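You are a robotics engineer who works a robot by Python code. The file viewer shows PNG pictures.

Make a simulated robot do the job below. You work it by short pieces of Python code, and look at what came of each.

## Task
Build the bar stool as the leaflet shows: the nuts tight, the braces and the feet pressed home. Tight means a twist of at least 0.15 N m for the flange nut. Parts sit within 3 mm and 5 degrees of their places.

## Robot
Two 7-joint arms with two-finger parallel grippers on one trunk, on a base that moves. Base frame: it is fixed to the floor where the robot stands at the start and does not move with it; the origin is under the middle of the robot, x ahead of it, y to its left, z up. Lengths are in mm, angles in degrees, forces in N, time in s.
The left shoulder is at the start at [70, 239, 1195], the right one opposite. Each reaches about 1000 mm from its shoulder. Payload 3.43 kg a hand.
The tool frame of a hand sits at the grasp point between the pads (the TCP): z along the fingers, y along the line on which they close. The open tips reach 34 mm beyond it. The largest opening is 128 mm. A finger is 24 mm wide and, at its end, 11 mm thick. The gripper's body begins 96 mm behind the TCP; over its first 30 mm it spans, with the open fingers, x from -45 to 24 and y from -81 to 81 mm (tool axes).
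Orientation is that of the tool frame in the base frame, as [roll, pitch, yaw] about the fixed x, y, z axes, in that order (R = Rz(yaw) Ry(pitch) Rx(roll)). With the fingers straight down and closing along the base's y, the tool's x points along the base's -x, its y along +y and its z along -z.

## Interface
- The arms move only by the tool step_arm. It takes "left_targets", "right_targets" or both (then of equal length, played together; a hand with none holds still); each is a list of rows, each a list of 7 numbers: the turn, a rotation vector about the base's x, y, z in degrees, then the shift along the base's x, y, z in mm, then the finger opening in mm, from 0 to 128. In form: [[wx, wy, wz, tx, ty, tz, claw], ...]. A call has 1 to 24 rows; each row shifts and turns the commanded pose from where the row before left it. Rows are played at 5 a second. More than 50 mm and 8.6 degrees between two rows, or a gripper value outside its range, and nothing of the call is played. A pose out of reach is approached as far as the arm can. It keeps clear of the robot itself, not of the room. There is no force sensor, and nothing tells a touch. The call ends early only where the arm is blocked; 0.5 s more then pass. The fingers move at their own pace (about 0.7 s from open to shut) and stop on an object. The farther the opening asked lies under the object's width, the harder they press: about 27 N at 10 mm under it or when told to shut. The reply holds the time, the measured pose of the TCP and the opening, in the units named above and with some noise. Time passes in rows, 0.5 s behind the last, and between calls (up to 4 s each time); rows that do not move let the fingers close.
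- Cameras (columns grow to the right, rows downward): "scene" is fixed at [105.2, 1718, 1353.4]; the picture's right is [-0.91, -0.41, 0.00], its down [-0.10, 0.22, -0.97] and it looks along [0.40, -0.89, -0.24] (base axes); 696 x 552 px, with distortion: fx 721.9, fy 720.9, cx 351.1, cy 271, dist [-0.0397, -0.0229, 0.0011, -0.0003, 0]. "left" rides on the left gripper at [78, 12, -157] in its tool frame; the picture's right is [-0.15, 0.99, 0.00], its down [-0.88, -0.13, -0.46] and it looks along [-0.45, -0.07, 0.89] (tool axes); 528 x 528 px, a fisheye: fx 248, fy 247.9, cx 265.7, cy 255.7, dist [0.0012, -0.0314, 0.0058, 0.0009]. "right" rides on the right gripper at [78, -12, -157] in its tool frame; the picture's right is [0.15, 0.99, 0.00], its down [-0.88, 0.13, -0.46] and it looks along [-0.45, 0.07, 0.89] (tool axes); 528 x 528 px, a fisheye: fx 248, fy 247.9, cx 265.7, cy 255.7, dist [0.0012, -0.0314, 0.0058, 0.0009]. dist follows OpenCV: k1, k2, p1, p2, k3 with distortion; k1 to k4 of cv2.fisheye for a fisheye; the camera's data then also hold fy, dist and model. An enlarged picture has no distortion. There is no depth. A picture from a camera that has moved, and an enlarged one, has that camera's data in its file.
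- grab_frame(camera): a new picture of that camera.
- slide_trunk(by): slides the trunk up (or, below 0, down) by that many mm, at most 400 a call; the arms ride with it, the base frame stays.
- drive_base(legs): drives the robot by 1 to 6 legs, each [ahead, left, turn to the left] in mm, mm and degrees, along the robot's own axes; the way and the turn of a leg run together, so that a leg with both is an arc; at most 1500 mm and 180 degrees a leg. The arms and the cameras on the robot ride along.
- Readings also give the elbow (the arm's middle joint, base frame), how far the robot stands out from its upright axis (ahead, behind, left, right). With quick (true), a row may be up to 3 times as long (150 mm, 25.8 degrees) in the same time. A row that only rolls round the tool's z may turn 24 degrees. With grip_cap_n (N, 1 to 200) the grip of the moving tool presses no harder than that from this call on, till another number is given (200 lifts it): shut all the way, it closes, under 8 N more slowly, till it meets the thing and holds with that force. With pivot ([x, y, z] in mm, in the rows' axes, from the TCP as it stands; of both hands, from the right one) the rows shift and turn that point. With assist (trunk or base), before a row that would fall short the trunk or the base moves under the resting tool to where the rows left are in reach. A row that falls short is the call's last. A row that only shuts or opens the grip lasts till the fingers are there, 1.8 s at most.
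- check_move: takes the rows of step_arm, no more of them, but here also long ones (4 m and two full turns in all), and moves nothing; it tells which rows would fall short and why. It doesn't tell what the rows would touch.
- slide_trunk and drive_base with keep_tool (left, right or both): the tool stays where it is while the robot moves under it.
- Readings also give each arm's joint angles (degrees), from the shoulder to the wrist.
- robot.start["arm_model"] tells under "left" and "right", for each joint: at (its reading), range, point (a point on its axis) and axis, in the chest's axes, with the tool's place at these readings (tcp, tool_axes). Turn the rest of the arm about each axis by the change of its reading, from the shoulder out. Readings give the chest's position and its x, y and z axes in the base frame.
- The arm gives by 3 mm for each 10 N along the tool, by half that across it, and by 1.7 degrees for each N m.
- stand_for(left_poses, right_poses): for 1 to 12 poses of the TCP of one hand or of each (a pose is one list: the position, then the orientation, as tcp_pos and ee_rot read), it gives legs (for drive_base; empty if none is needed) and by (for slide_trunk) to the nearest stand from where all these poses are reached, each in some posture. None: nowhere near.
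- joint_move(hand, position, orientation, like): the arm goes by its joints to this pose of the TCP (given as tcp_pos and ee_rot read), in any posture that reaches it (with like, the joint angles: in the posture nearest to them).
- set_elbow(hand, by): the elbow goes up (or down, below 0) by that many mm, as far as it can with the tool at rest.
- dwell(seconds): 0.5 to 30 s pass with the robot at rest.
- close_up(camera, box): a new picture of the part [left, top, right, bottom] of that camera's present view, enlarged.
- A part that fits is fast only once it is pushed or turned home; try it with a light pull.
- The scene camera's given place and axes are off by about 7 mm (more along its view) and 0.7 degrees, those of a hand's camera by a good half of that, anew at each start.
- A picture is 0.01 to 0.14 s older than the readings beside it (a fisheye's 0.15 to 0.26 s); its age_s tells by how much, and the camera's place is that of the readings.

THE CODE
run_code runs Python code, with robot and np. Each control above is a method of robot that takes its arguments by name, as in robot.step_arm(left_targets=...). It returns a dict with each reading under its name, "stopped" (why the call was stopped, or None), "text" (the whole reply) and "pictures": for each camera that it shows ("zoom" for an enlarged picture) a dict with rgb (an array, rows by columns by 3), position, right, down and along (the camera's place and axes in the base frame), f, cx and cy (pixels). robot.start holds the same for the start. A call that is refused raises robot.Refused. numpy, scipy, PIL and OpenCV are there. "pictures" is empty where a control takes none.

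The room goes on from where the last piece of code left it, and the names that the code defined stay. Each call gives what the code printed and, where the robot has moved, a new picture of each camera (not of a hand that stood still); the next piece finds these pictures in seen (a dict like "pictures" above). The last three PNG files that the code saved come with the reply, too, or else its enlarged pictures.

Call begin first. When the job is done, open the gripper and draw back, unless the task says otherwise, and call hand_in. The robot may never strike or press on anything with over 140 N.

Request:
begin()

```text
The code runs in /workdir/runs/start0.
clock: 0.0
left_tcp_pos: [458.8, 457.5, 1074.1]
left_ee_rot: [-180.0, -0.1, -180.0]
left_opening: 128.0
left_joint angles: [69.6, 73.4, -44.8, 118.2, 97.1, -115.1, 44.0]
left_elbow: [212.6, 642.8, 1166.9]
right_tcp_pos: [438.2, -49.9, 1066.8]
right_ee_rot: [-179.9, -0.1, -179.9]
right_opening: 127.9
right_joint angles: [84.8, 20.1, -64.4, 124.0, -80.6, 112.4, -75.3]
right_elbow: [481.2, -358.5, 1169.4]
trunk travel left (down, up): [-675.0, 265.0]
robot x, y, heading: [-0.5, -1.7, 0.1]
stands out: [552.0, 299.0, 727.0, 434.0]
chest position: [4.7, 1.5, 1193.7]
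chest axes: [[1.0, 0.0, -0.0035], [0.0, 1.0, -0.0015], [0.0035, 0.0015, 1.0]]
at 0 s; pictures: scene, right, left
```

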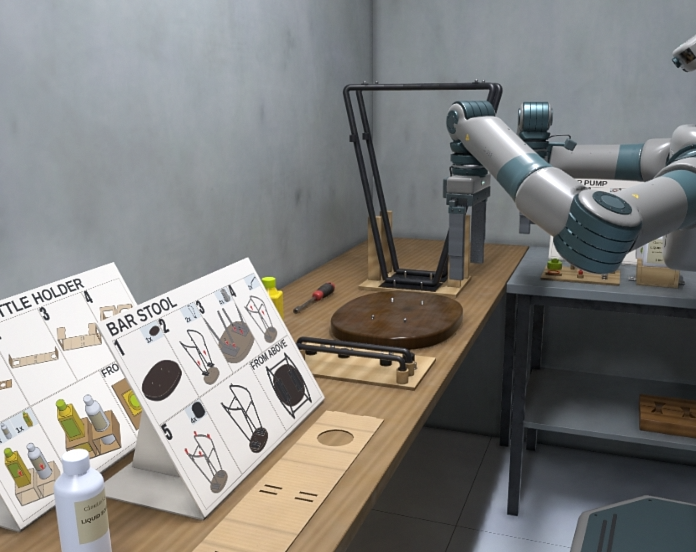

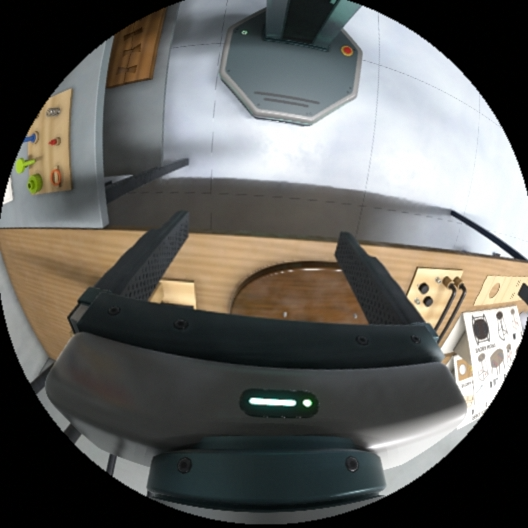

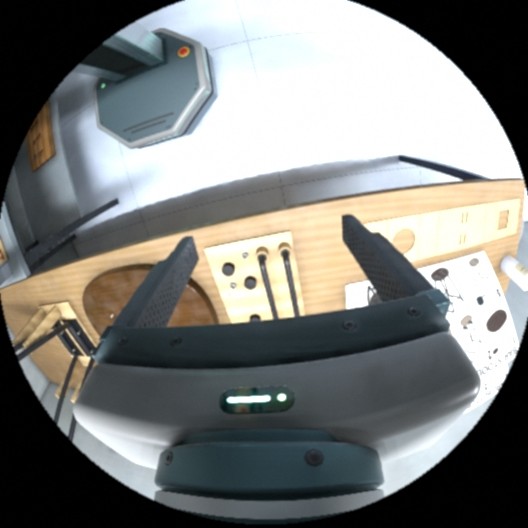

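```python
print(robot.start.keys())
print(robot.start['arm_model'])
from PIL import Image
def zoom(cam,box,name):
    r=robot.close_up(camera=cam,box=box)
    p=r['pictures']['zoom']
    Image.fromarray(p['rgb']).save(name)
    return p
z=zoom('scene',[95,250,335,520],'a.png')
print(z['rgb'].shape, {k:v for k,v in z.items() if k!='rgb'})
z=zoom('scene',[320,60,520,320],'b.png')
z=zoom('scene',[280,270,480,420],'c.png')
```

```text
dict_keys(['stopped', 'text', 'clock', 'left_tcp_pos', 'left_ee_rot', 'left_opening', 'left_joint angles', 'left_elbow', 'right_tcp_pos', 'right_ee_rot', 'right_opening', 'right_joint angles', 'right_elbow', 'trunk travel left (down, up)', 'robot x, y, heading', 'stands out', 'chest position', 'chest axes', 'pictures', 'arm_model'])
{'left': {'at': [69.58, 73.4, -44.78, 118.16, 97.14, -115.13, 44.03], 'range': [[-66.0, 170.0], [-23.0, 147.0], [-147.0, 147.0], [2.0, 144.0], [-164.0, 164.0], [-115.0, 115.0], [-172.0, 172.0]], 'point': [[65.8, 161.4, 0.8], [65.8, 237.6, 1.0], [100.2, 360.8, -11.5], [209.3, 641.6, -26.6], [300.4, 598.2, 23.3], [448.7, 453.9, 121.0], [449.1, 454.0, 66.0]], 'axis': [[0.0, -1.0, -0.0015], [0.3456, -0.0014, 0.9384], [-0.268, -0.9585, 0.0973], [0.3948, -0.2014, -0.8964], [-0.6483, 0.6304, -0.4271], [-0.6951, -0.7189, -0.0059], [-0.006, -0.0024, 1.0]], 'slides': [False, False, False, False, False, False, False], 'tcp': [450.1, 454.5, -115.0], 'tool_axes': [[-1.0, 0.0001, -0.006], [0.0001, 1.0, 0.0024], [0.006, 0.0024, -1.0]]}, 'right': {'at': [84.78, 20.1, -64.38, 124.01, -80.55, 112.44, -75.35], 'range': [[-66.0, 170.0], [-23.0, 147.0], [-147.0, 147.0], [2.0, 144.0], [-164.0, 164.0], [-115.0, 115.0], [-172.0, 172.0]], 'point': [[65.8, -165.1, 0.3], [65.8, -241.3, 0.2], [186.0, -285.4, -10.4], [477.8, -360.9, -22.0], [484.1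, -258.5, 24.3], [430.1, -53.9, 111.7], [430.4, -53.8, 56.7]], 'axis': [[0.0, -1.0, -0.0015], [-0.0875, 0.0015, -0.9962], [0.9355, -0.3436, -0.0827], [-0.0692, -0.4074, 0.9106], [-0.2359, 0.8936, 0.3819], [-0.9675, -0.2527, -0.0063], [0.0061, 0.0018, -1.0]], 'slides': [False, False, False, False, False, False, False], 'tcp': [431.5, -53.5, -124.3], 'tool_axes': [[-1.0, 0.0002, -0.0061], [0.0002, 1.0, 0.0018], [0.0061, 0.0018, -1.0]]}}
(549, 696, 3) {'position': array([ 105.2, 1718. , 1353.4]), 'right': array([-0.9134, -0.407 ,  0.    ]), 'down': array([-0.0974,  0.2186, -0.9709]), 'along': array([ 0.3952, -0.8869, -0.2393]), 'f': 1452.2, 'cx': 624.3, 'cy': 42.7, 'age_s': 0.021}
at 0 s; pictures: a.png, b.png, c.png
```

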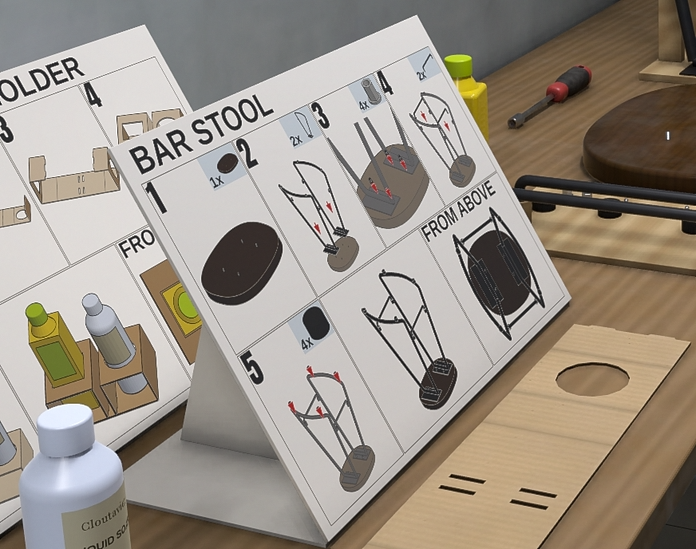

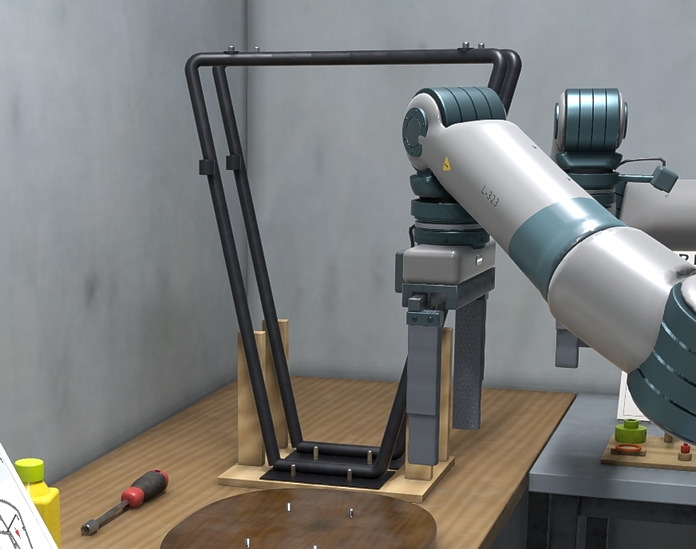

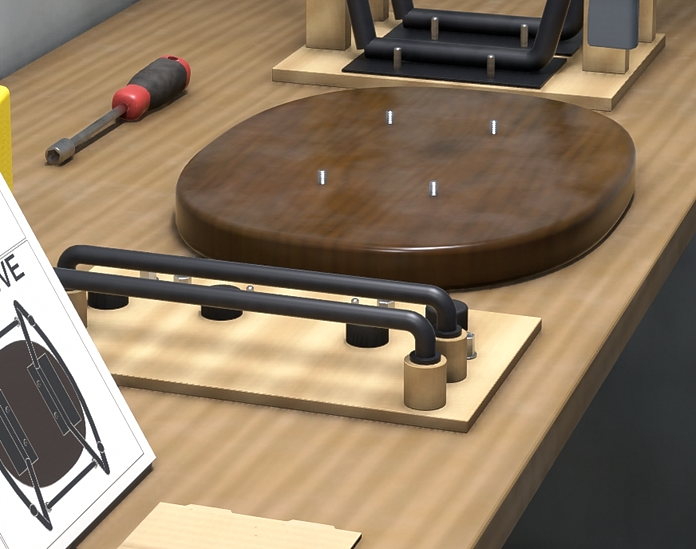

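```python
z=zoom('scene',[190,265,290,385],'a.png')
z=zoom('scene',[160,385,280,505],'b.png')
z=zoom('scene',[230,335,330,435],'c.png')
```

```text
at 0 s; pictures: a.png, b.png, c.png
```

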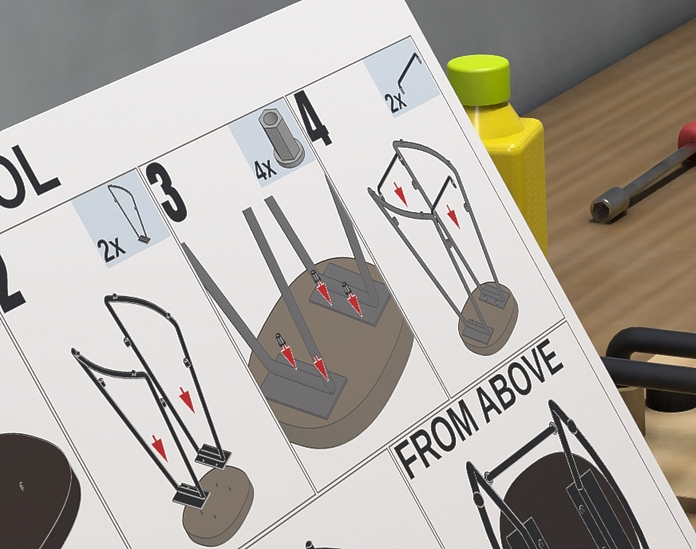

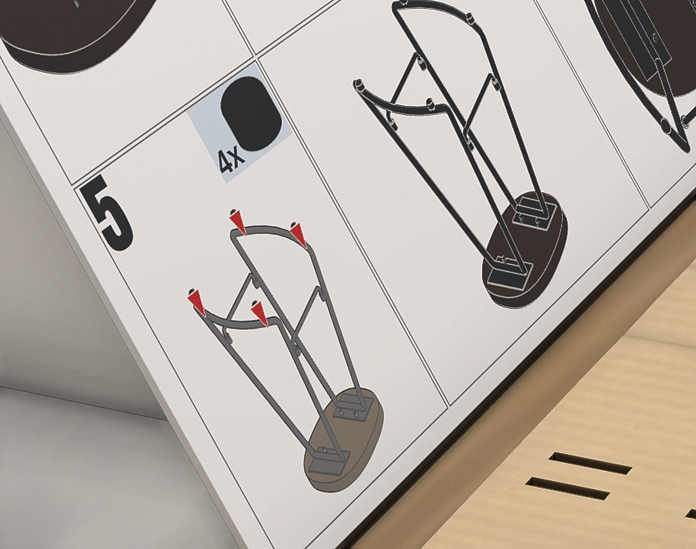

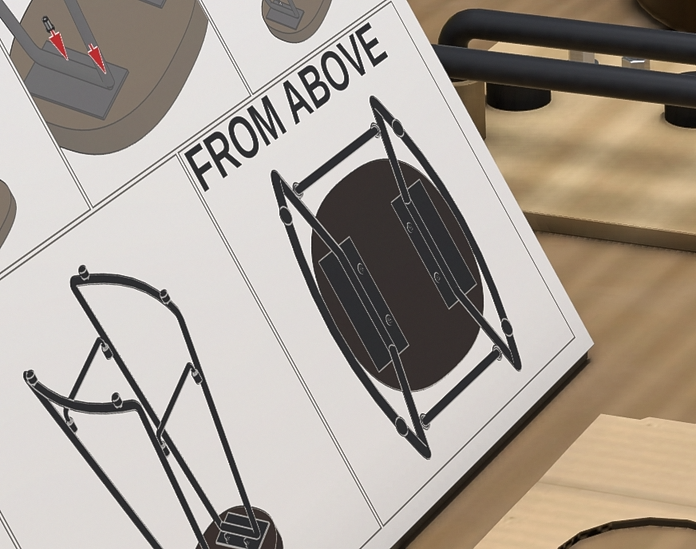

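```python
lib = r'''
import numpy as np, cv2
from PIL import Image
from scipy.spatial.transform import Rotation as Rot
np.set_printoptions(precision=2,suppress=True,linewidth=160)
def camR(p): 
    M=np.array([p['right'],p['down'],p['along']],float)
    u,s,vt=np.linalg.svd(M); return u@vt
def Kof(p): return np.array([[p['f'],0,p['cx']],[0,p.get('fy',p['f']),p['cy']],[0,0,1.]])
def ray(p,uv):
    uv=np.array(uv,float).reshape(-1,1,2)
    d=p.get('dist')
    if d is None: n=cv2.undistortPoints(uv,Kof(p),None)
    elif len(d)==4: n=cv2.fisheye.undistortPoints(uv,Kof(p),np.array(d,float))
    else: n=cv2.undistortPoints(uv,Kof(p),np.array(d,float))
    n=n.reshape(-1,2); v=np.c_[n,np.ones(len(n))]@camR(p)
    v/=np.linalg.norm(v,axis=1)[:,None]
    return v[0] if len(v)==1 else v
def proj(p,X):
    X=np.array(X,float).reshape(-1,3); c=(X-np.array(p['position']))@camR(p).T
    d=p.get('dist'); K=Kof(p)
    if d is None: uv=(c[:,:2]/c[:,2:])*[K[0,0],K[1,1]]+[K[0,2],K[1,2]]
    elif len(d)==4:
        r=np.hypot(c[:,0],c[:,1]); th=np.arctan2(r,c[:,2]); td=th*(1+d[0]*th**2+d[1]*th**4+d[2]*th**6+d[3]*th**8)
        uv=c[:,:2]/np.maximum(r,1e-9)[:,None]*td[:,None]*[K[0,0],K[1,1]]+[K[0,2],K[1,2]]
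    else: uv=cv2.projectPoints(c.reshape(-1,1,3),np.zeros(3),np.zeros(3),K,np.array(d,float))[0].reshape(-1,2)
    return uv[0] if len(uv)==1 else uv
def onz(p,uv,z):
    v=ray(p,uv); o=np.array(p['position'],float)
    if v.ndim==1: return o+v*(z-o[2])/v[2]
    return o+v*((z-o[2])/v[:,2])[:,None]
def tri(*obs):
    A=np.zeros((3,3));b=np.zeros(3);L=[]
    for p,uv in obs:
        v=ray(p,uv);o=np.array(p['position'],float);M=np.eye(3)-np.outer(v,v);A+=M;b+=M@o;L.append((M,o))
    X=np.linalg.solve(A,b)
    return X,np.array([np.linalg.norm(M@(X-o)) for M,o in L])
def eul2R(e): return Rot.from_euler('xyz',e,degrees=True).as_matrix()
def R2eul(R): return Rot.from_matrix(R).as_euler('xyz',degrees=True)
def rv(v): return Rot.from_rotvec(np.array(v,float),degrees=True).as_matrix()
def Rz(a): return rv([0,0,a])
def Ry(a): return rv([0,a,0])
def Rx(a): return rv([a,0,0])
RD=np.diag([-1.,1,-1])
def Rzy(z,y):
    z=np.array(z,float);z/=np.linalg.norm(z);y=np.array(y,float);y-=z*(y@z);y/=np.linalg.norm(y)
    return np.c_[np.cross(y,z),y,z]
'''
open('lib.py','w').write(lib); exec(lib)
P0=robot.start['pictures']
for k,p in P0.items(): print(k,{a:b for a,b in p.items() if a!='rgb'})
zl=zoom('left',[190,220,330,330],'a.png')
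zr=zoom('right',[130,240,400,340],'b.png')
zl2=zoom('left',[0,250,200,400],'c.png')
print({a:b for a,b in zl.items() if a!='rgb'})
```

```text
scene {'position': array([ 105.2, 1718. , 1353.4]), 'right': array([-0.91, -0.41,  0.  ]), 'down': array([-0.1 ,  0.22, -0.97]), 'along': array([ 0.4 , -0.89, -0.24]), 'f': 721.9, 'cx': 351.1, 'cy': 271.0, 'fy': 720.9, 'dist': array([-0.04, -0.02,  0.  , -0.  ,  0.  ]), 'model': 'radial', 'age_s': 0.021}
right {'position': array([ 361.8,  -61.7, 1224. ]), 'right': array([-0.15,  0.99, -0.  ]), 'down': array([0.88, 0.13, 0.45]), 'along': array([ 0.45,  0.07, -0.89]), 'f': 248.0, 'cx': 265.7, 'cy': 255.7, 'fy': 247.9, 'dist': array([ 0.  , -0.03,  0.01,  0.  ]), 'model': 'fisheye', 'age_s': 0.236}
left {'position': array([ 381.2,  468.2, 1231.5]), 'right': array([ 0.15,  0.99, -0.  ]), 'down': array([ 0.88, -0.13,  0.45]), 'along': array([ 0.45, -0.07, -0.89]), 'f': 248.0, 'cx': 265.7, 'cy': 255.7, 'fy': 247.9, 'dist': array([ 0.  , -0.03,  0.01,  0.  ]), 'model': 'fisheye', 'age_s': 0.218}
{'position': array([ 381.2,  468.2, 1231.5]), 'right': array([ 0.15,  0.99, -0.  ]), 'down': array([ 0.88, -0.13,  0.45]), 'along': array([ 0.45, -0.07, -0.89]), 'f': 880.7, 'cx': 286.5, 'cy': 189.0, 'age_s': 0.218}
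at 0 s; pictures: a.png, b.png, c.png
```

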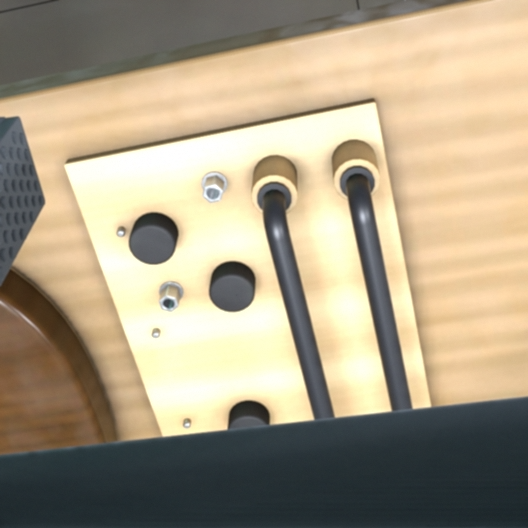

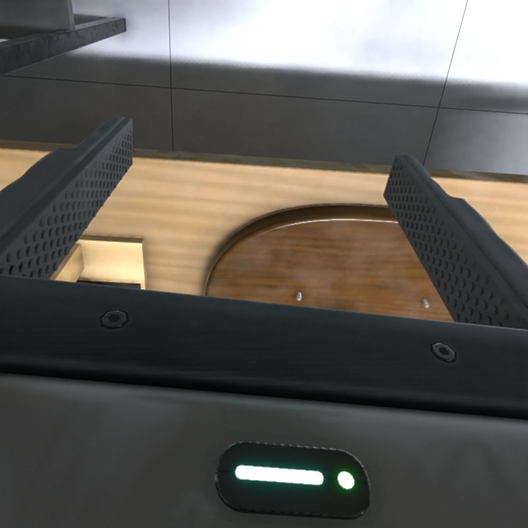

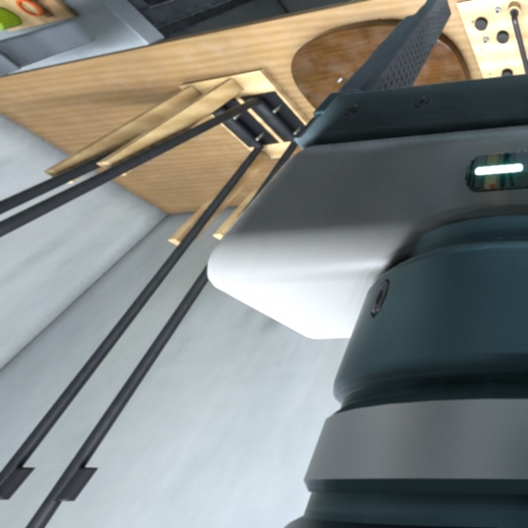

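```python
zc=robot.close_up(camera='scene',box=[280,270,480,420])['pictures']['zoom']
zb=robot.close_up(camera='scene',box=[320,60,520,320])['pictures']['zoom']
print('tray corner',tri((zc,(470,422)),(zl,(377,101))))
print('tray corner2',tri((zc,(541,317)),(zl,(66,163))))
print('stud',tri((zc,(494,122)),(zr,(299,295))))
print('stud',tri((zc,(434,183)),(zr,(426,302))))
print('rack corner',tri((zc,(611,100)),(zr,(143,238))))
```

```text
tray corner (array([534.07, 486.97, 808.8 ]), array([16.06, 16.06]))
tray corner2 (array([544.21, 323.24, 811.67]), array([15.18, 15.18]))
stud (array([667.94,  22.99, 841.5 ]), array([8.7, 8.7]))
stud (array([659.38, 174.51, 838.93]), array([7.86, 7.86]))
rack corner (array([ 633.44, -165.14,  813.68]), array([9.64, 9.64]))
at 0 s; pictures: 011_zoom.png, 012_zoom.png
```

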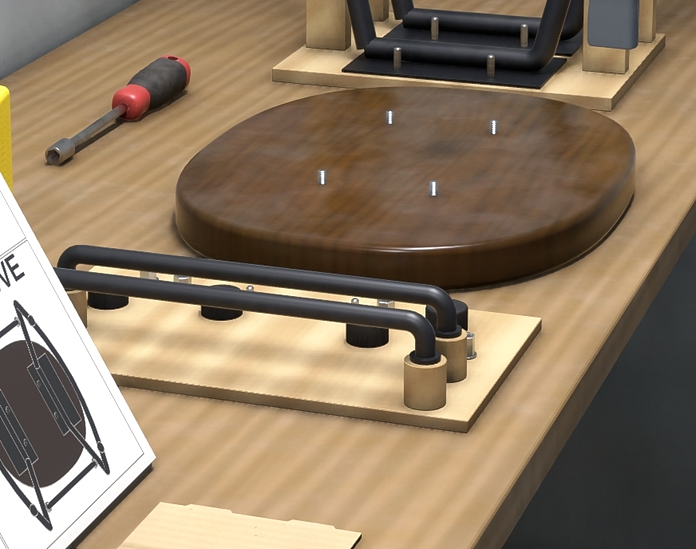

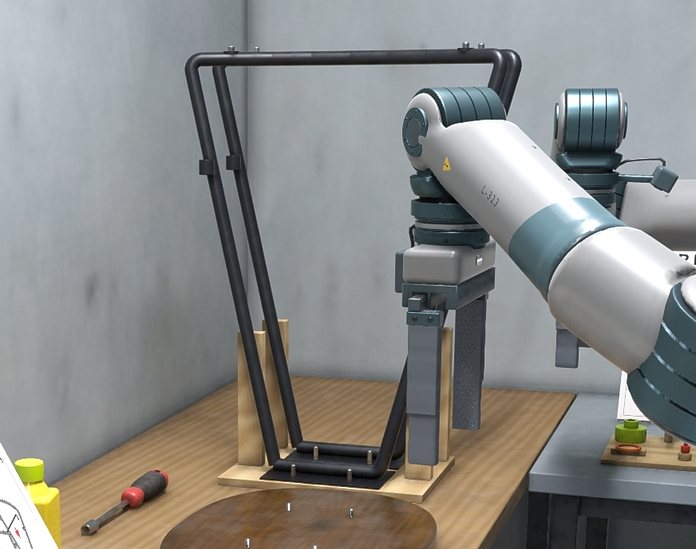

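```python
def ony(p,uv,y):
    v=ray(p,uv); o=np.array(p['position'],float); return o+v*(y-o[1])/v[1]
for uv in [(272,72),(611,100),(665,35),(398,70),(491,79),(436,36),(524,42)]: print(uv,onz(zc,uv,812))
for y in [-200,-260]:
  for uv in [(190,58),(503,52),(232,46),(466,43),(206,166),(275,467),(385,474)]: print(y,uv,ony(zb,uv,y))
print('driver',onz(zc,(58,152),807),onz(zc,(185,65),815))
S=P0['scene']
print('leaflet',onz(S,(205,519),800),onz(S,(325,398),800))
print('seat',[onz(zc,uv,835) for uv in [(176,190),(635,155),(420,250),(430,87)]])
```

```text
(272, 72) [ 902.2  -121.71  812.  ]
(611, 100) [ 621.94 -153.11  812.  ]
(665, 35) [ 637.06 -376.01  812.  ]
(398, 70) [ 809.11 -170.17  812.  ]
(491, 79) [ 729.44 -174.6   812.  ]
(436, 36) [ 819.2  -290.97  812.  ]
(524, 42) [ 742.34 -302.14  812.  ]
-200 (190, 58) [ 978.16 -200.   1373.36]
-200 (503, 52) [ 552.66 -200.   1378.91]
-200 (232, 46) [ 916.72 -200.   1388.59]
-200 (466, 43) [ 599.74 -200.   1390.03]
-200 (206, 166) [ 954.46 -200.   1230.39]
-200 (275, 467) [ 848.3  -200.    816.84]
-200 (385, 474) [ 687.9  -200.    824.05]
-260 (190, 58) [1005.47 -260.   1373.99]
-260 (503, 52) [ 566.66 -260.   1379.71]
-260 (232, 46) [ 942.1  -260.   1389.69]
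-260 (466, 43) [ 615.21 -260.   1391.18]
-260 (206, 166) [ 981.03 -260.   1226.54]
-260 (275, 467) [ 871.55 -260.    800.05]
-260 (385, 474) [ 706.12 -260.    807.49]
driver [964.36 136.67 807.  ] [ 972.83 -102.54  815.  ]
leaflet [ 631.89 1017.22  800.  ] [659.38 594.13 800.  ]
seat [array([805.94, 262.96, 835.  ]), array([544.74,  58.29, 835.  ]), array([613.07, 311.46, 835.  ]), array([738.6 , -52.51, 835.  ])]
at 0 s; pictures: none, as the robot has not moved
```

```python
lib2=r'''
ST={'r':robot.start}
OP={'left':128.,'right':128.}
def upd(r):
    if 'left_tcp_pos' in r: ST['r']=r
    if r.get('stopped'): print('STOPPED:',r['stopped'])
    return r
def pose(h,r=None):
    r=r or ST['r']; return np.array(r[h+'_tcp_pos'],float),eul2R(r[h+'_ee_rot'])
def mkrows(p0,R0,p1,R1,op,step=45,astep=8,n=None):
    d=np.array(p1,float)-p0; w=Rot.from_matrix(R1@R0.T).as_rotvec(degrees=True)
    n=n or int(max(1,np.ceil(np.linalg.norm(d)/step),np.ceil(np.linalg.norm(w)/astep)))
    return [list(w/n)+list(d/n)+[float(op)] for i in range(n)]
def play(h,rows,**kw):
    for i in range(0,len(rows),24):
        r=upd(robot.step_arm(**{h+'_targets':[[float(x) for x in q] for q in rows[i:i+24]]},**kw))
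        OP[h]=rows[min(i+23,len(rows)-1)][6]
        if r.get('stopped'): break
    return r
def show(h):
    r=ST['r']; print(h,np.array(r[h+'_tcp_pos']),np.array(r[h+'_ee_rot']),'op',r[h+'_opening'],'q',np.array(r[h+'_joint angles']),'elb',np.array(r[h+'_elbow']),'t',r['clock'])
def go(h,p=None,R=None,op=None,step=45,astep=8,q=False,**kw):
    p0,R0=pose(h)
    p=p0 if p is None else p; R=R0 if R is None else R; op=OP[h] if op is None else op
    r=play(h,mkrows(p0,R0,p,R,op,step,astep),**kw)
    if not q: show(h)
    return r
def rel(h,d=(0,0,0),w=(0,0,0),op=None,step=45,astep=8,q=False,**kw):
    op=OP[h] if op is None else op
    r=play(h,mkrows(np.zeros(3),np.eye(3),d,rv(w),op,step,astep),**kw)
    if not q: show(h)
    return r
def chk(h,*prs):
    p0,R0=pose(h); rows=[]
    for p,R in prs:
        rows+=mkrows(p0,R0,p,R,OP[h],n=1); p0,R0=np.array(p,float),R
    r=robot.check_move(**{h+'_targets':[[float(x) for x in q] for q in rows]}); print(r['text']); return r
def grab(cam):
    r=robot.grab_frame(camera=cam); return r['pictures'][cam]
def zoom(cam,box,name=None):
    r=robot.close_up(camera=cam,box=[int(round(b)) for b in box]); p=r['pictures']['zoom']
    if name: Image.fromarray(p['rgb']).save(name)
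    return p
'''
open('lib2.py','w').write(lib2); exec(lib2)
chk('left',([720,400,1020],RD))
r=go('left',[720,400,1020],RD)
print(r['text'])
```

```text
every row is in reach
left [ 715.9  399.7 1022.3] [-179.9   -0.1 -180. ] op 128.0 q [  86.6   43.6  -72.3   70.7   82.4 -103.5   25.8] elb [ 403.8  511.  1186.1] t 2.8
clock: 2.8
left_tcp_pos: [715.9, 399.7, 1022.3]
left_ee_rot: [-179.9, -0.1, -180.0]
left_opening: 128.0
left_joint angles: [86.6, 43.6, -72.3, 70.7, 82.4, -103.5, 25.8]
left_elbow: [403.8, 511.0, 1186.1]
right_tcp_pos: [437.9, -49.8, 1066.7]
right_ee_rot: [-179.9, -0.1, -179.9]
right_opening: 127.9
right_joint angles: [84.7, 20.0, -64.5, 124.2, -80.6, 112.4, -75.1]
right_elbow: [483.1, -357.5, 1171.1]
left joints allow a turn about the tool's z of: [190.0, -150.0]
trunk travel left (down, up): [-675.0, 265.0]
robot x, y, heading: [-0.5, -1.7, 0.1]
stands out: [769.0, 299.0, 593.0, 433.0]
chest position: [5.9, 1.8, 1195.9]
chest axes: [[1.0, -0.0001, -0.0045], [0.0001, 1.0, -0.0011], [0.0045, 0.0011, 1.0]]
at 3 s; pictures: scene, left
```

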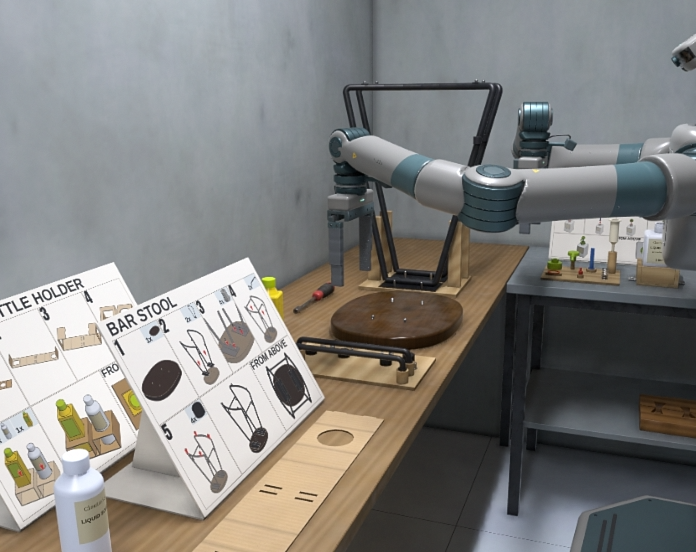

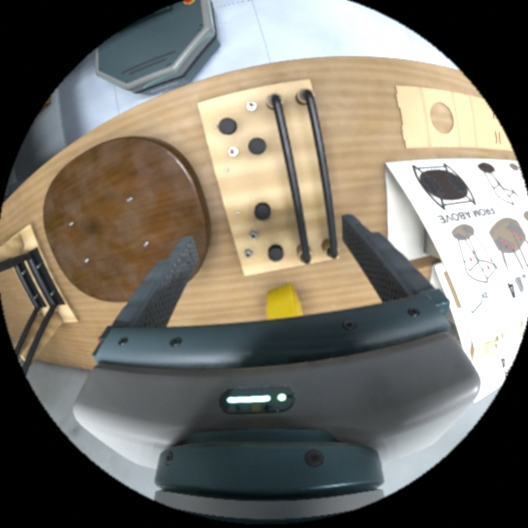

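```python
r=upd(robot.dwell(seconds=1)); show('left')
L1=grab('left')
t1a=zoom('left',[195,75,335,185],'a.png')
t1b=zoom('left',[215,175,345,285],'b.png')
t1c=zoom('left',[400,150,528,330],'c.png')
```

```text
left [ 715.9  399.7 1022.4] [-179.9   -0.1 -180. ] op 128.0 q [  86.7   43.6  -72.3   70.7   82.4 -103.5   25.8] elb [ 399.5  511.5 1186.8] t 3.8
at 4 s; pictures: scene, a.png, b.png, c.png
```

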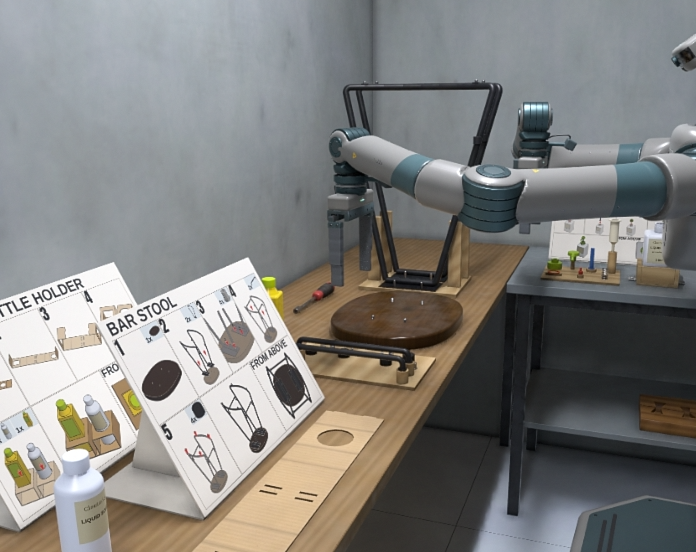

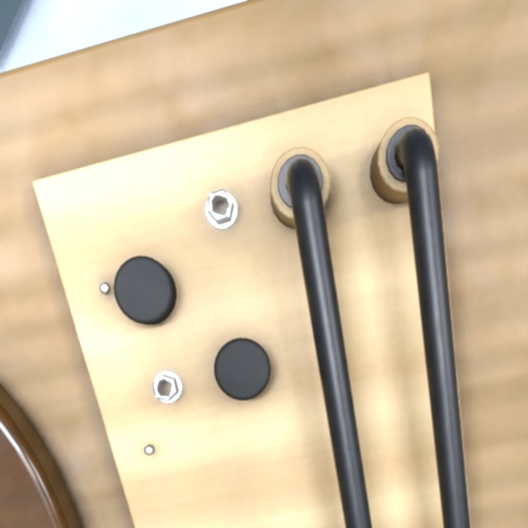

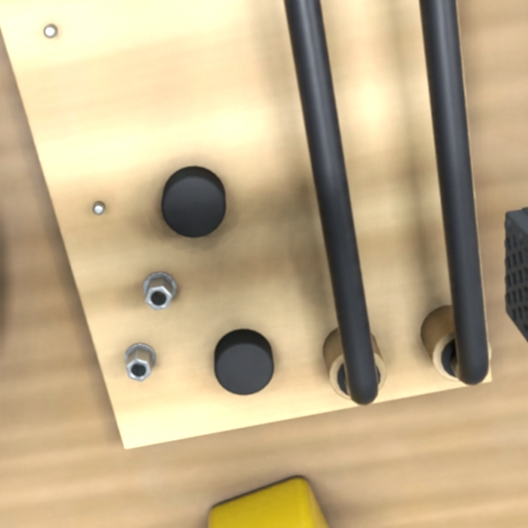

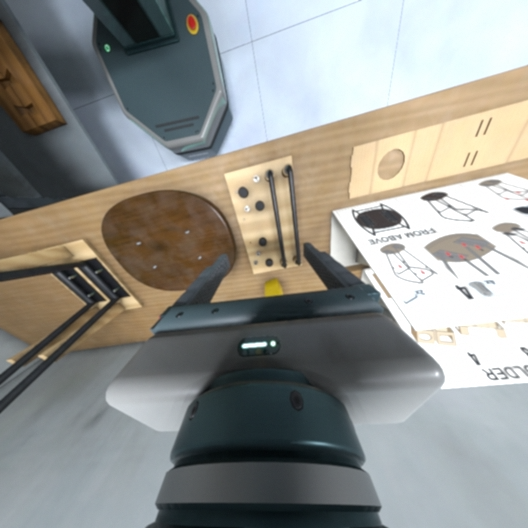

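```python
go('left',[720,400,1020],RD)
go('left',[720,400,1020],RD)
print('pin1',tri((t1a,(104,288)),(zl,(121,231))))
print('pin2',tri((t1a,(149,450)),(zl,(156,333))))
print('pin3',tri((t1b,(98,208)),(zl,(187,424))))
print('corner',tri((t1a,(429,72)),(zl,(377,102))))
print('corner',tri((t1a,(33,181)),(zl,(66,164))))
print('nut1',tri((t1a,(220,206)),(zl,(213,193))))
print('nut2',tri((t1a,(165,388)),(zl,(169,303))))
print('foot1',tri((t1a,(142,290)),(zl,(152,243))))
print('foot2',tri((t1a,(242,369)),(zl,(231,292))))
```

```text
left [ 720.3  400.2 1019.7] [180.    0.1 179.8] op 128.0 q [  86.6   43.1  -72.4   69.8   82.  -103.    25.2] elb [ 403.8  511.4 1185.9] t 4.7
left [ 720.3  400.4 1019.7] [180.    0.2 179.8] op 128.0 q [  86.5   43.2  -72.4   69.8   81.9 -103.    25.2] elb [ 403.8  511.4 1185.9] t 4.9
pin1 (array([608.37, 341.23, 805.58]), array([0.31, 0.31]))
pin2 (array([678.34, 346.16, 806.98]), array([0.51, 0.51]))
pin3 (array([747.5 , 351.02, 809.38]), array([0.5, 0.5]))
corner (array([554.02, 489.48, 802.97]), array([0.29, 0.29]))
corner (array([565.2 , 320.45, 802.1 ]), array([0.23, 0.23]))
nut1 (array([587.48, 398.12, 815.9 ]), array([0.41, 0.41]))
nut2 (array([651.97, 360.95, 817.2 ]), array([0.62, 0.62]))
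foot1 (array([612.43, 359.44, 816.48]), array([0.28, 0.28]))
foot2 (array([649.29, 397.13, 818.16]), array([0.66, 0.66]))
at 5 s; pictures: scene, left
```

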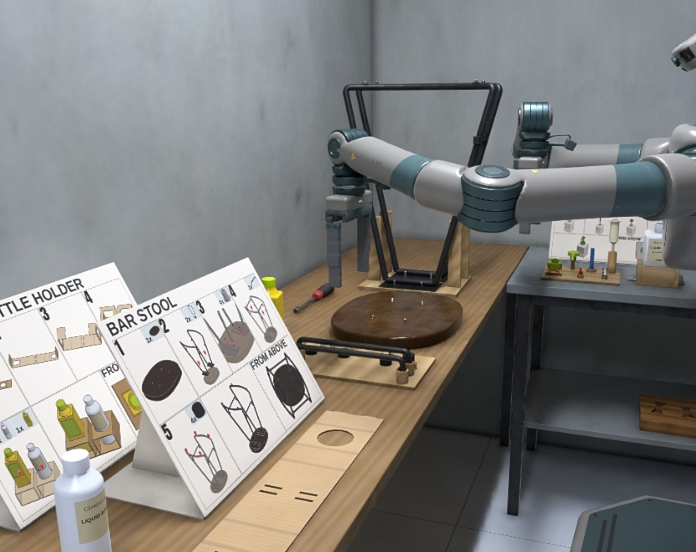

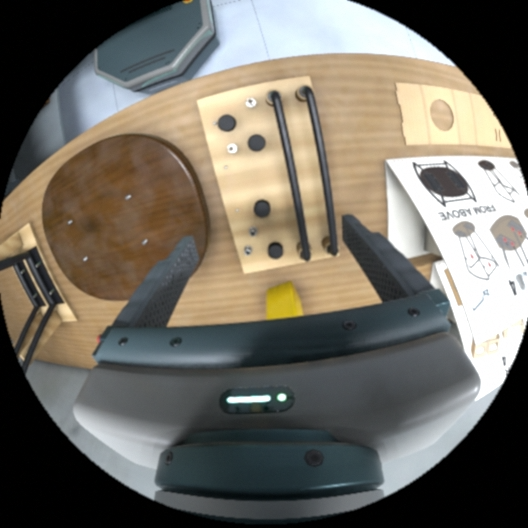

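```python
go('left',[560,430,1100],RD)
Rl=Rzy([0.7,0,-0.71],[0,1,0])
chk('left',([560,760,1100],Rl))
go('left',[560,760,1100],Rl)
print(ST['r']['text'])
```

```text
left [ 561.2  428.6 1101.1] [ 180.     0.1 -179.6] op 128.0 q [  96.1   63.   -76.3  101.7   96.6 -107.9   40.5] elb [ 289.4  606.6 1233. ] t 6.7
every row is in reach
left [ 558.9  760.6 1102.4] [ 179.9   44.3 -179.8] op 128.0 q [ 83.9  94.2 -72.2  84.2  97.3 -57.8 -11.5] elb [  69.6  670.6 1207.1] t 9.0
clock: 9.0
left_tcp_pos: [558.9, 760.6, 1102.4]
left_ee_rot: [179.9, 44.3, -179.8]
left_opening: 128.0
left_joint angles: [83.9, 94.2, -72.2, 84.2, 97.3, -57.8, -11.5]
left_elbow: [69.6, 670.6, 1207.1]
right_tcp_pos: [438.0, -50.0, 1066.6]
right_ee_rot: [-179.9, -0.1, -179.9]
right_opening: 127.9
right_joint angles: [84.0, 20.0, -63.8, 124.0, -80.9, 113.1, -75.4]
right_elbow: [483.9, -357.5, 1168.7]
left joints allow a turn about the tool's z of: [160.0, -180.0]
trunk travel left (down, up): [-675.0, 265.0]
robot x, y, heading: [-0.5, -1.7, 0.1]
stands out: [591.0, 299.0, 842.0, 433.0]
chest position: [3.2, 3.4, 1195.8]
chest axes: [[1.0, 0.0, -0.0031], [0.0, 1.0, -0.002], [0.0031, 0.002, 1.0]]
at 9 s; pictures: scene, left
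```

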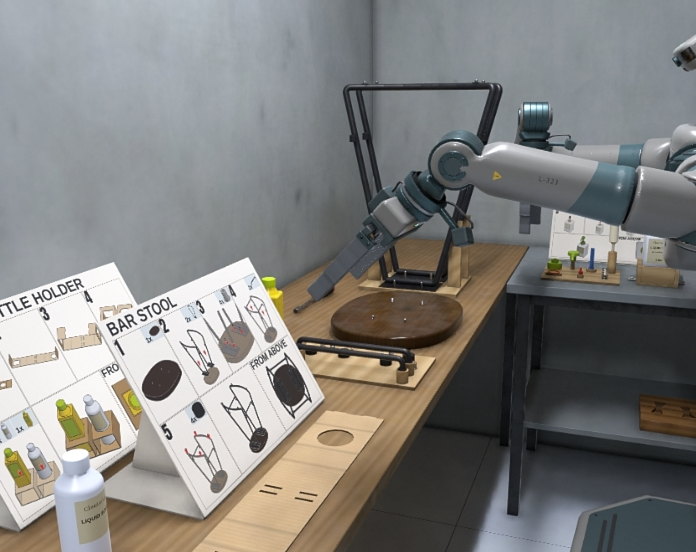

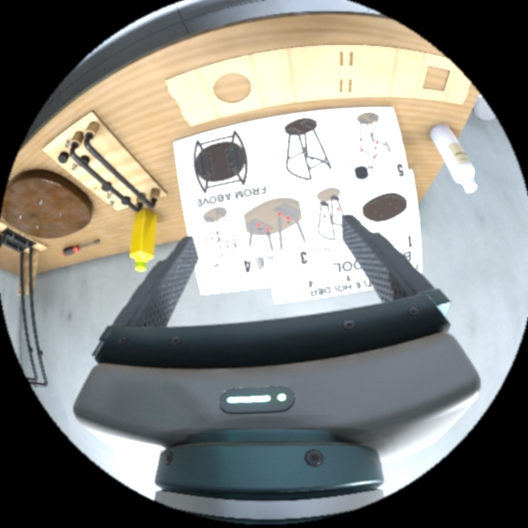

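```python
def zoomr(cam,box,name):
    p=zoom(cam,box); Image.fromarray(p['rgb'][::-1,::-1]).resize((900,900),Image.LANCZOS).save(name); return p
a=zoomr('left',[180,120,270,210],'a.png')
b=zoomr('left',[190,185,310,285],'b.png')
c=zoomr('left',[265,105,385,205],'c.png')
```

```text
at 9 s; pictures: a.png, b.png, c.png
```

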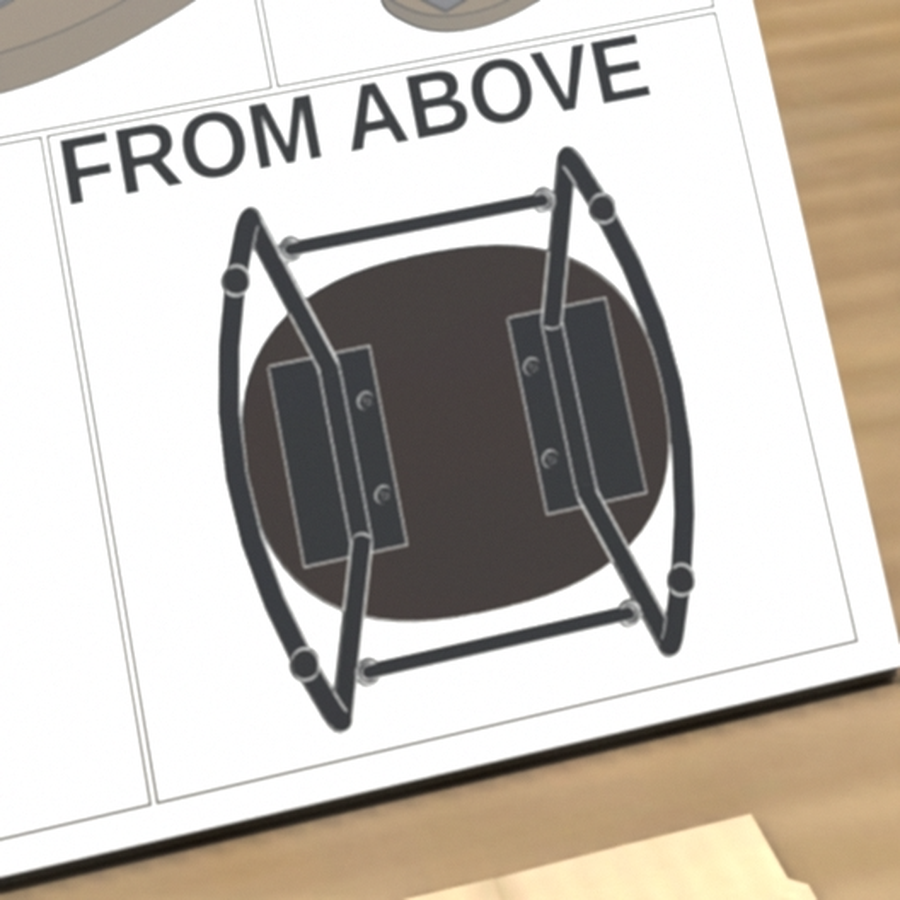

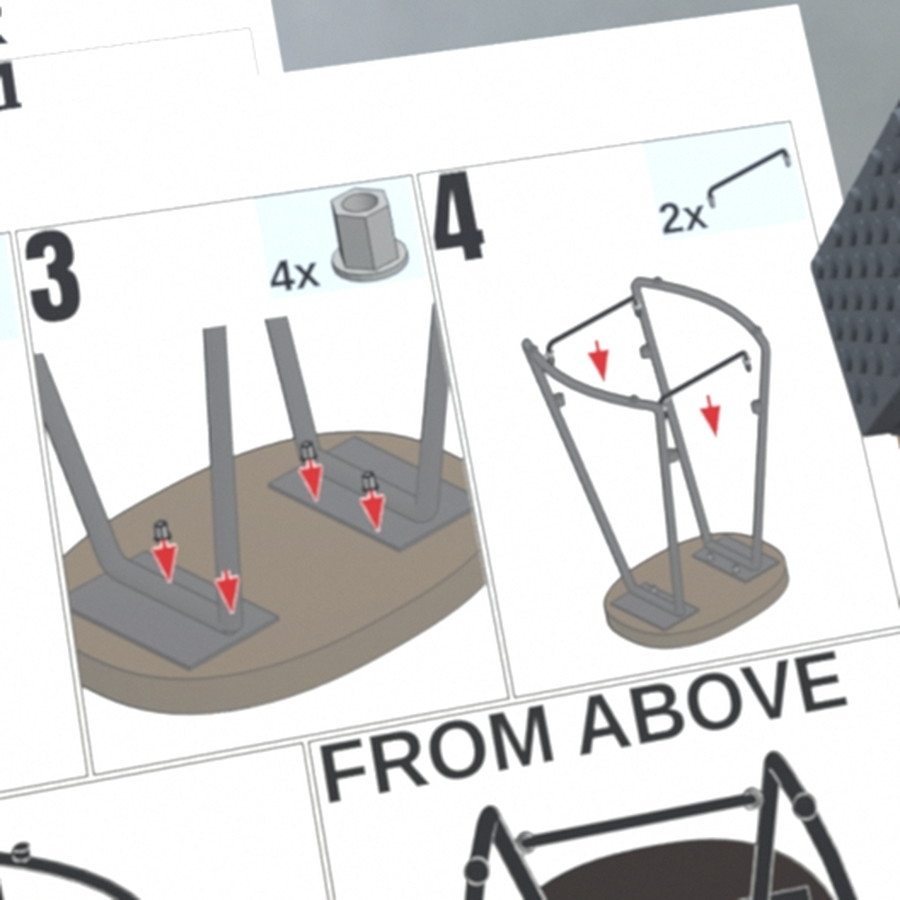

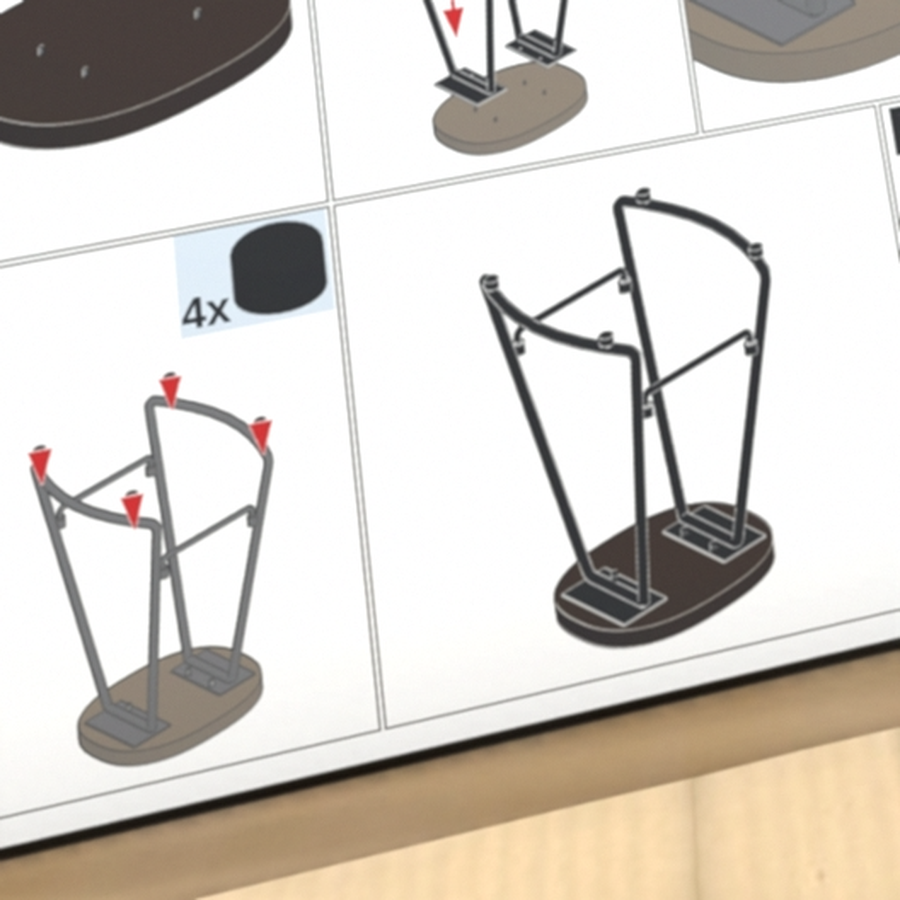

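```python
LC=np.array([735,790,915.])
def tiles(cam,centers,half=50):
    f=grab(cam); out=[]
    for X in centers:
        uv=proj(f,X)
        if np.hypot(uv[0]-265,uv[1]-255)>215 or uv[1]>315: continue
        b=[uv[0]-half,uv[1]-half,uv[0]+half,uv[1]+half]
        if min(b)<0 or max(b)>528: continue
        out.append(zoom(cam,b))
    return f,out
f=grab('left')
lc=[]
for uv in [(222,165),(305,150),(270,222),(335,215),(225,240),(365,150)]:
    v=ray(f,uv);o=f['position'];n=np.array([-0.82,0,0.57]); lc.append(o+v*((LC-o)@n)/(v@n))
print(np.array(lc))
VL=[]
VL.append(tiles('left',lc))
for a in [-60,-120,60,130]:
    go('left',[560,760,1100],Rl@Rz(a)); upd(robot.dwell(seconds=0.7)); VL.append(tiles('left',lc))
print([len(v[1]) for v in VL])
```

```text
[[712.19 693.75 882.19]
 [709.5  834.77 878.31]
 [774.58 759.3  971.94]
 [775.88 872.37 973.82]
 [785.91 676.89 988.25]
 [713.59 941.55 884.2 ]]
left [ 559.4  758.5 1095.9] [-139.6   20.7 -112.5] op 128.0 q [ 81.9  94.3 -70.7  84.6  97.5 -57.1  48.7] elb [  69.9  667.4 1205.1] t 11.1
left [ 561.4  759.9 1100.8] [-139.7  -20.7  -67.7] op 128.0 q [ 79.7  94.  -68.2  84.   97.9 -57.4 108.4] elb [  72.5  670.2 1208.5] t 14.0
left [ 559.5  762.3 1100.9] [146.8 -31.4  51.1] op 128.0 q [ -2.9 120.1 -29.6  83.6 162.4 -27.6 173.5] elb [ 109.8  616.9 1393.1] t 20.4
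left [ 559.   762.9 1098.5] [146.1 -31.1  51.4] op 128.0 q [ -2.7 119.7 -29.6  83.4 162.4 -28.  173.4] elb [ 108.5  615.2 1389.4] t 21.7
[6, 6, 6, 6, 6]
at 22 s; pictures: scene, left, 073_zoom.png, 074_zoom.png, 075_zoom.png
```

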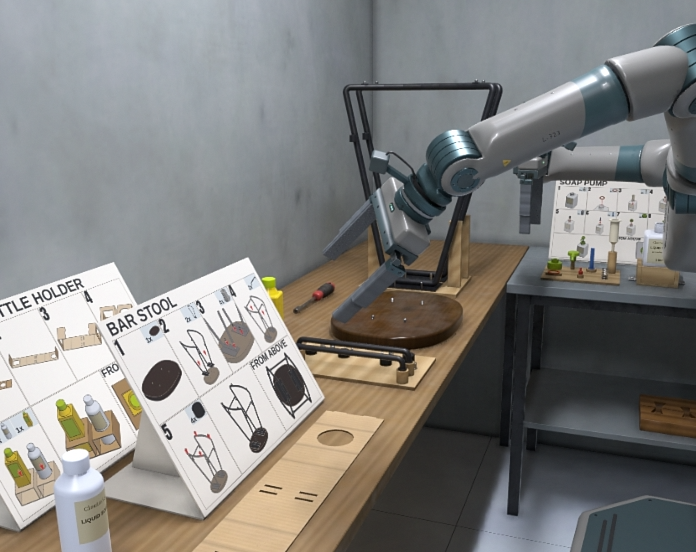

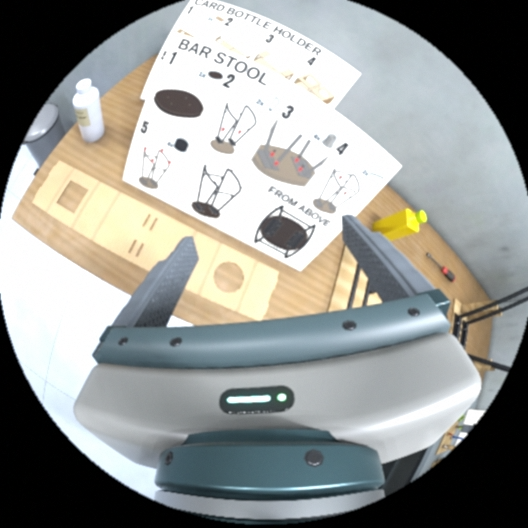

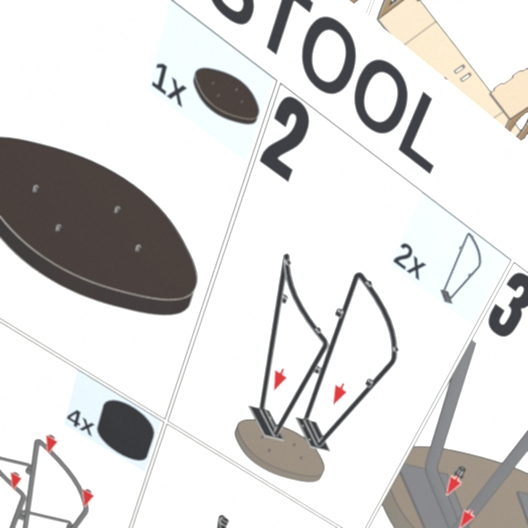

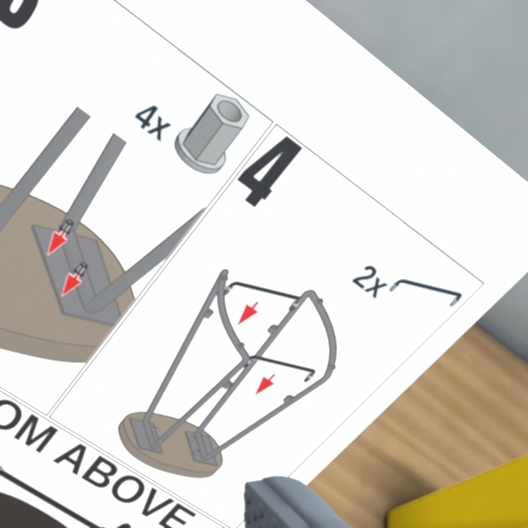

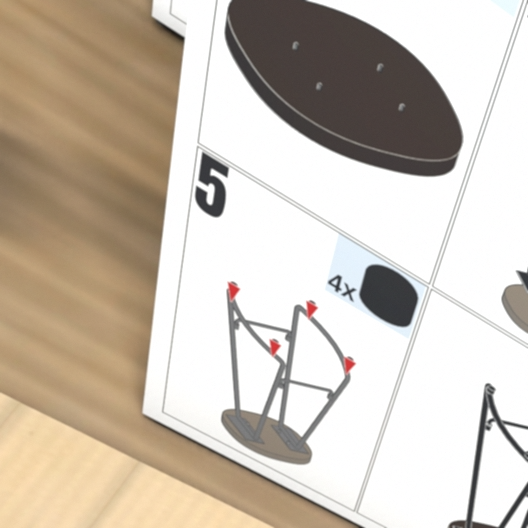

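```python
def roll(h,a,step=20,q=False,op=None,dz=0,**kw):
    p0,R0=pose(h); n=int(max(1,np.ceil(abs(a)/step))); op=OP[h] if op is None else op
    r=play(h,[list(R0[:,2]*a/n)+list(R0[:,2]*dz/n)+[op]]*n,**kw)
    if not q: show(h)
    return r
VL=VL[:4]
roll('left',100,step=8); roll('left',110,step=8)
go('left',[560,760,1100],Rl)
```

```text
left [ 560.4  761.2 1099.1] [-140.2  -22.6  -66.7] op 128.0 q [ 14.7 106.8 -25.5  83.3 124.4 -39.3  98.8] elb [  70.9  655.6 1307. ] t 25.5
left [ 558.8  763.3 1098.3] [-166.9   43.1 -163.1] op 128.0 q [ 30.6  99.5 -29.8  82.7 110.9 -48.9  -5. ] elb [  67.1  665.  1251.9] t 28.8
left [ 559.8  759.4 1099.3] [179.5  44.8 179.8] op 128.0 q [ 31.   99.7 -29.9  84.7 107.4 -48.  -13.7] elb [  64.2  665.3 1254.2] t 30.0
at 30 s; pictures: scene, left
```

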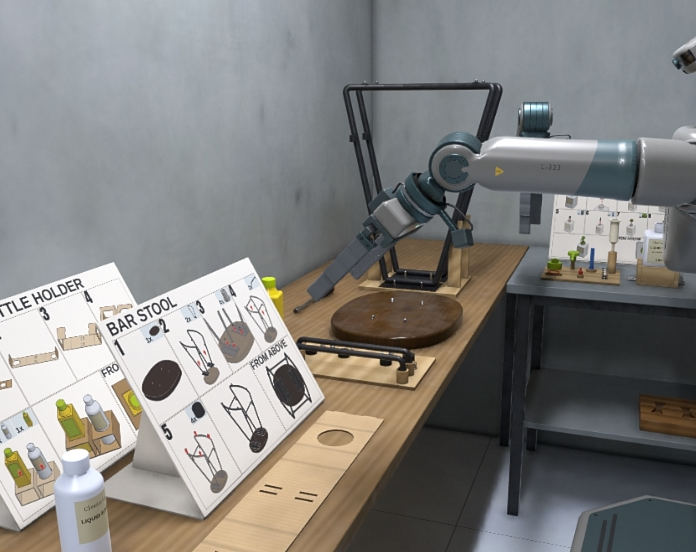

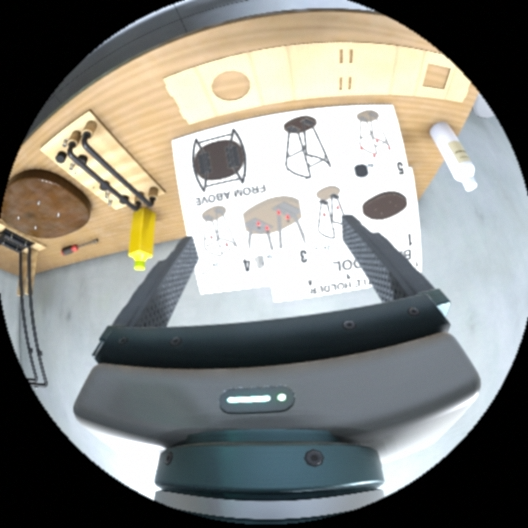

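```python
upd(robot.dwell(seconds=0.7)); VL.append(tiles('left',lc))
roll('left',75,step=8); upd(robot.dwell(seconds=0.7)); VL.append(tiles('left',lc))
for p,R in [([640,780,1130],Rzy([0.25,0,-1],[0,1,0])),([540,800,1000],Rzy([1,0,-0.4],[0,1,0])@Rz(-20)),([580,660,1050],Rzy([0.65,0.45,-0.65],[0,1,0])),([600,780,1040],Rl)]:
    go('left',p,R); upd(robot.dwell(seconds=0.7)); VL.append(tiles('left',lc))
print([len(v[1]) for v in VL])
Image.fromarray(np.hstack([cv2.resize(v[0]['rgb'],(264,264)) for v in VL[5:]])).save('a.png')
```

```text
left [ 559.2  759.5 1101.1] [136.2  10.3 101. ] op 128.0 q [ 36.9  98.5 -33.6  84.9 104.9 -50.  -87.5] elb [  66.6  668.5 1243.5] t 33.2
left [ 641.5  779.6 1129.5] [179.9  13.9 179.9] op 128.0 q [  94.6   52.6  -34.    26.9   42.8 -104.3  -35.1] elb [ 341.3  568.  1240.4] t 37.7
left [538.7 799.4 999.9] [-138.9   60.8 -135.1] op 128.0 q [  0.4  51.5  47.4  83.1  78.4 -63.8 -17.6] elb [ 94.5 591.3 940.8] t 41.9
left [ 578.5  660.8 1050.9] [153.8  44.6 179.9] op 128.0 q [ 12.9  69.6   7.3 114.5  38.1 -85.3  25.3] elb [ 134.2  641.9 1058.1] t 44.5
left [ 599.8  780.7 1039.5] [179.7  44.7 180. ] op 128.0 q [ 20.2  71.5  11.3  75.4  76.6 -72.2 -18.4] elb [ 145.3  647.  1081.5] t 46.6
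[6, 6, 6, 6, 6, 6, 6, 6, 6, 6]
at 47 s; pictures: scene, left, a.png
```

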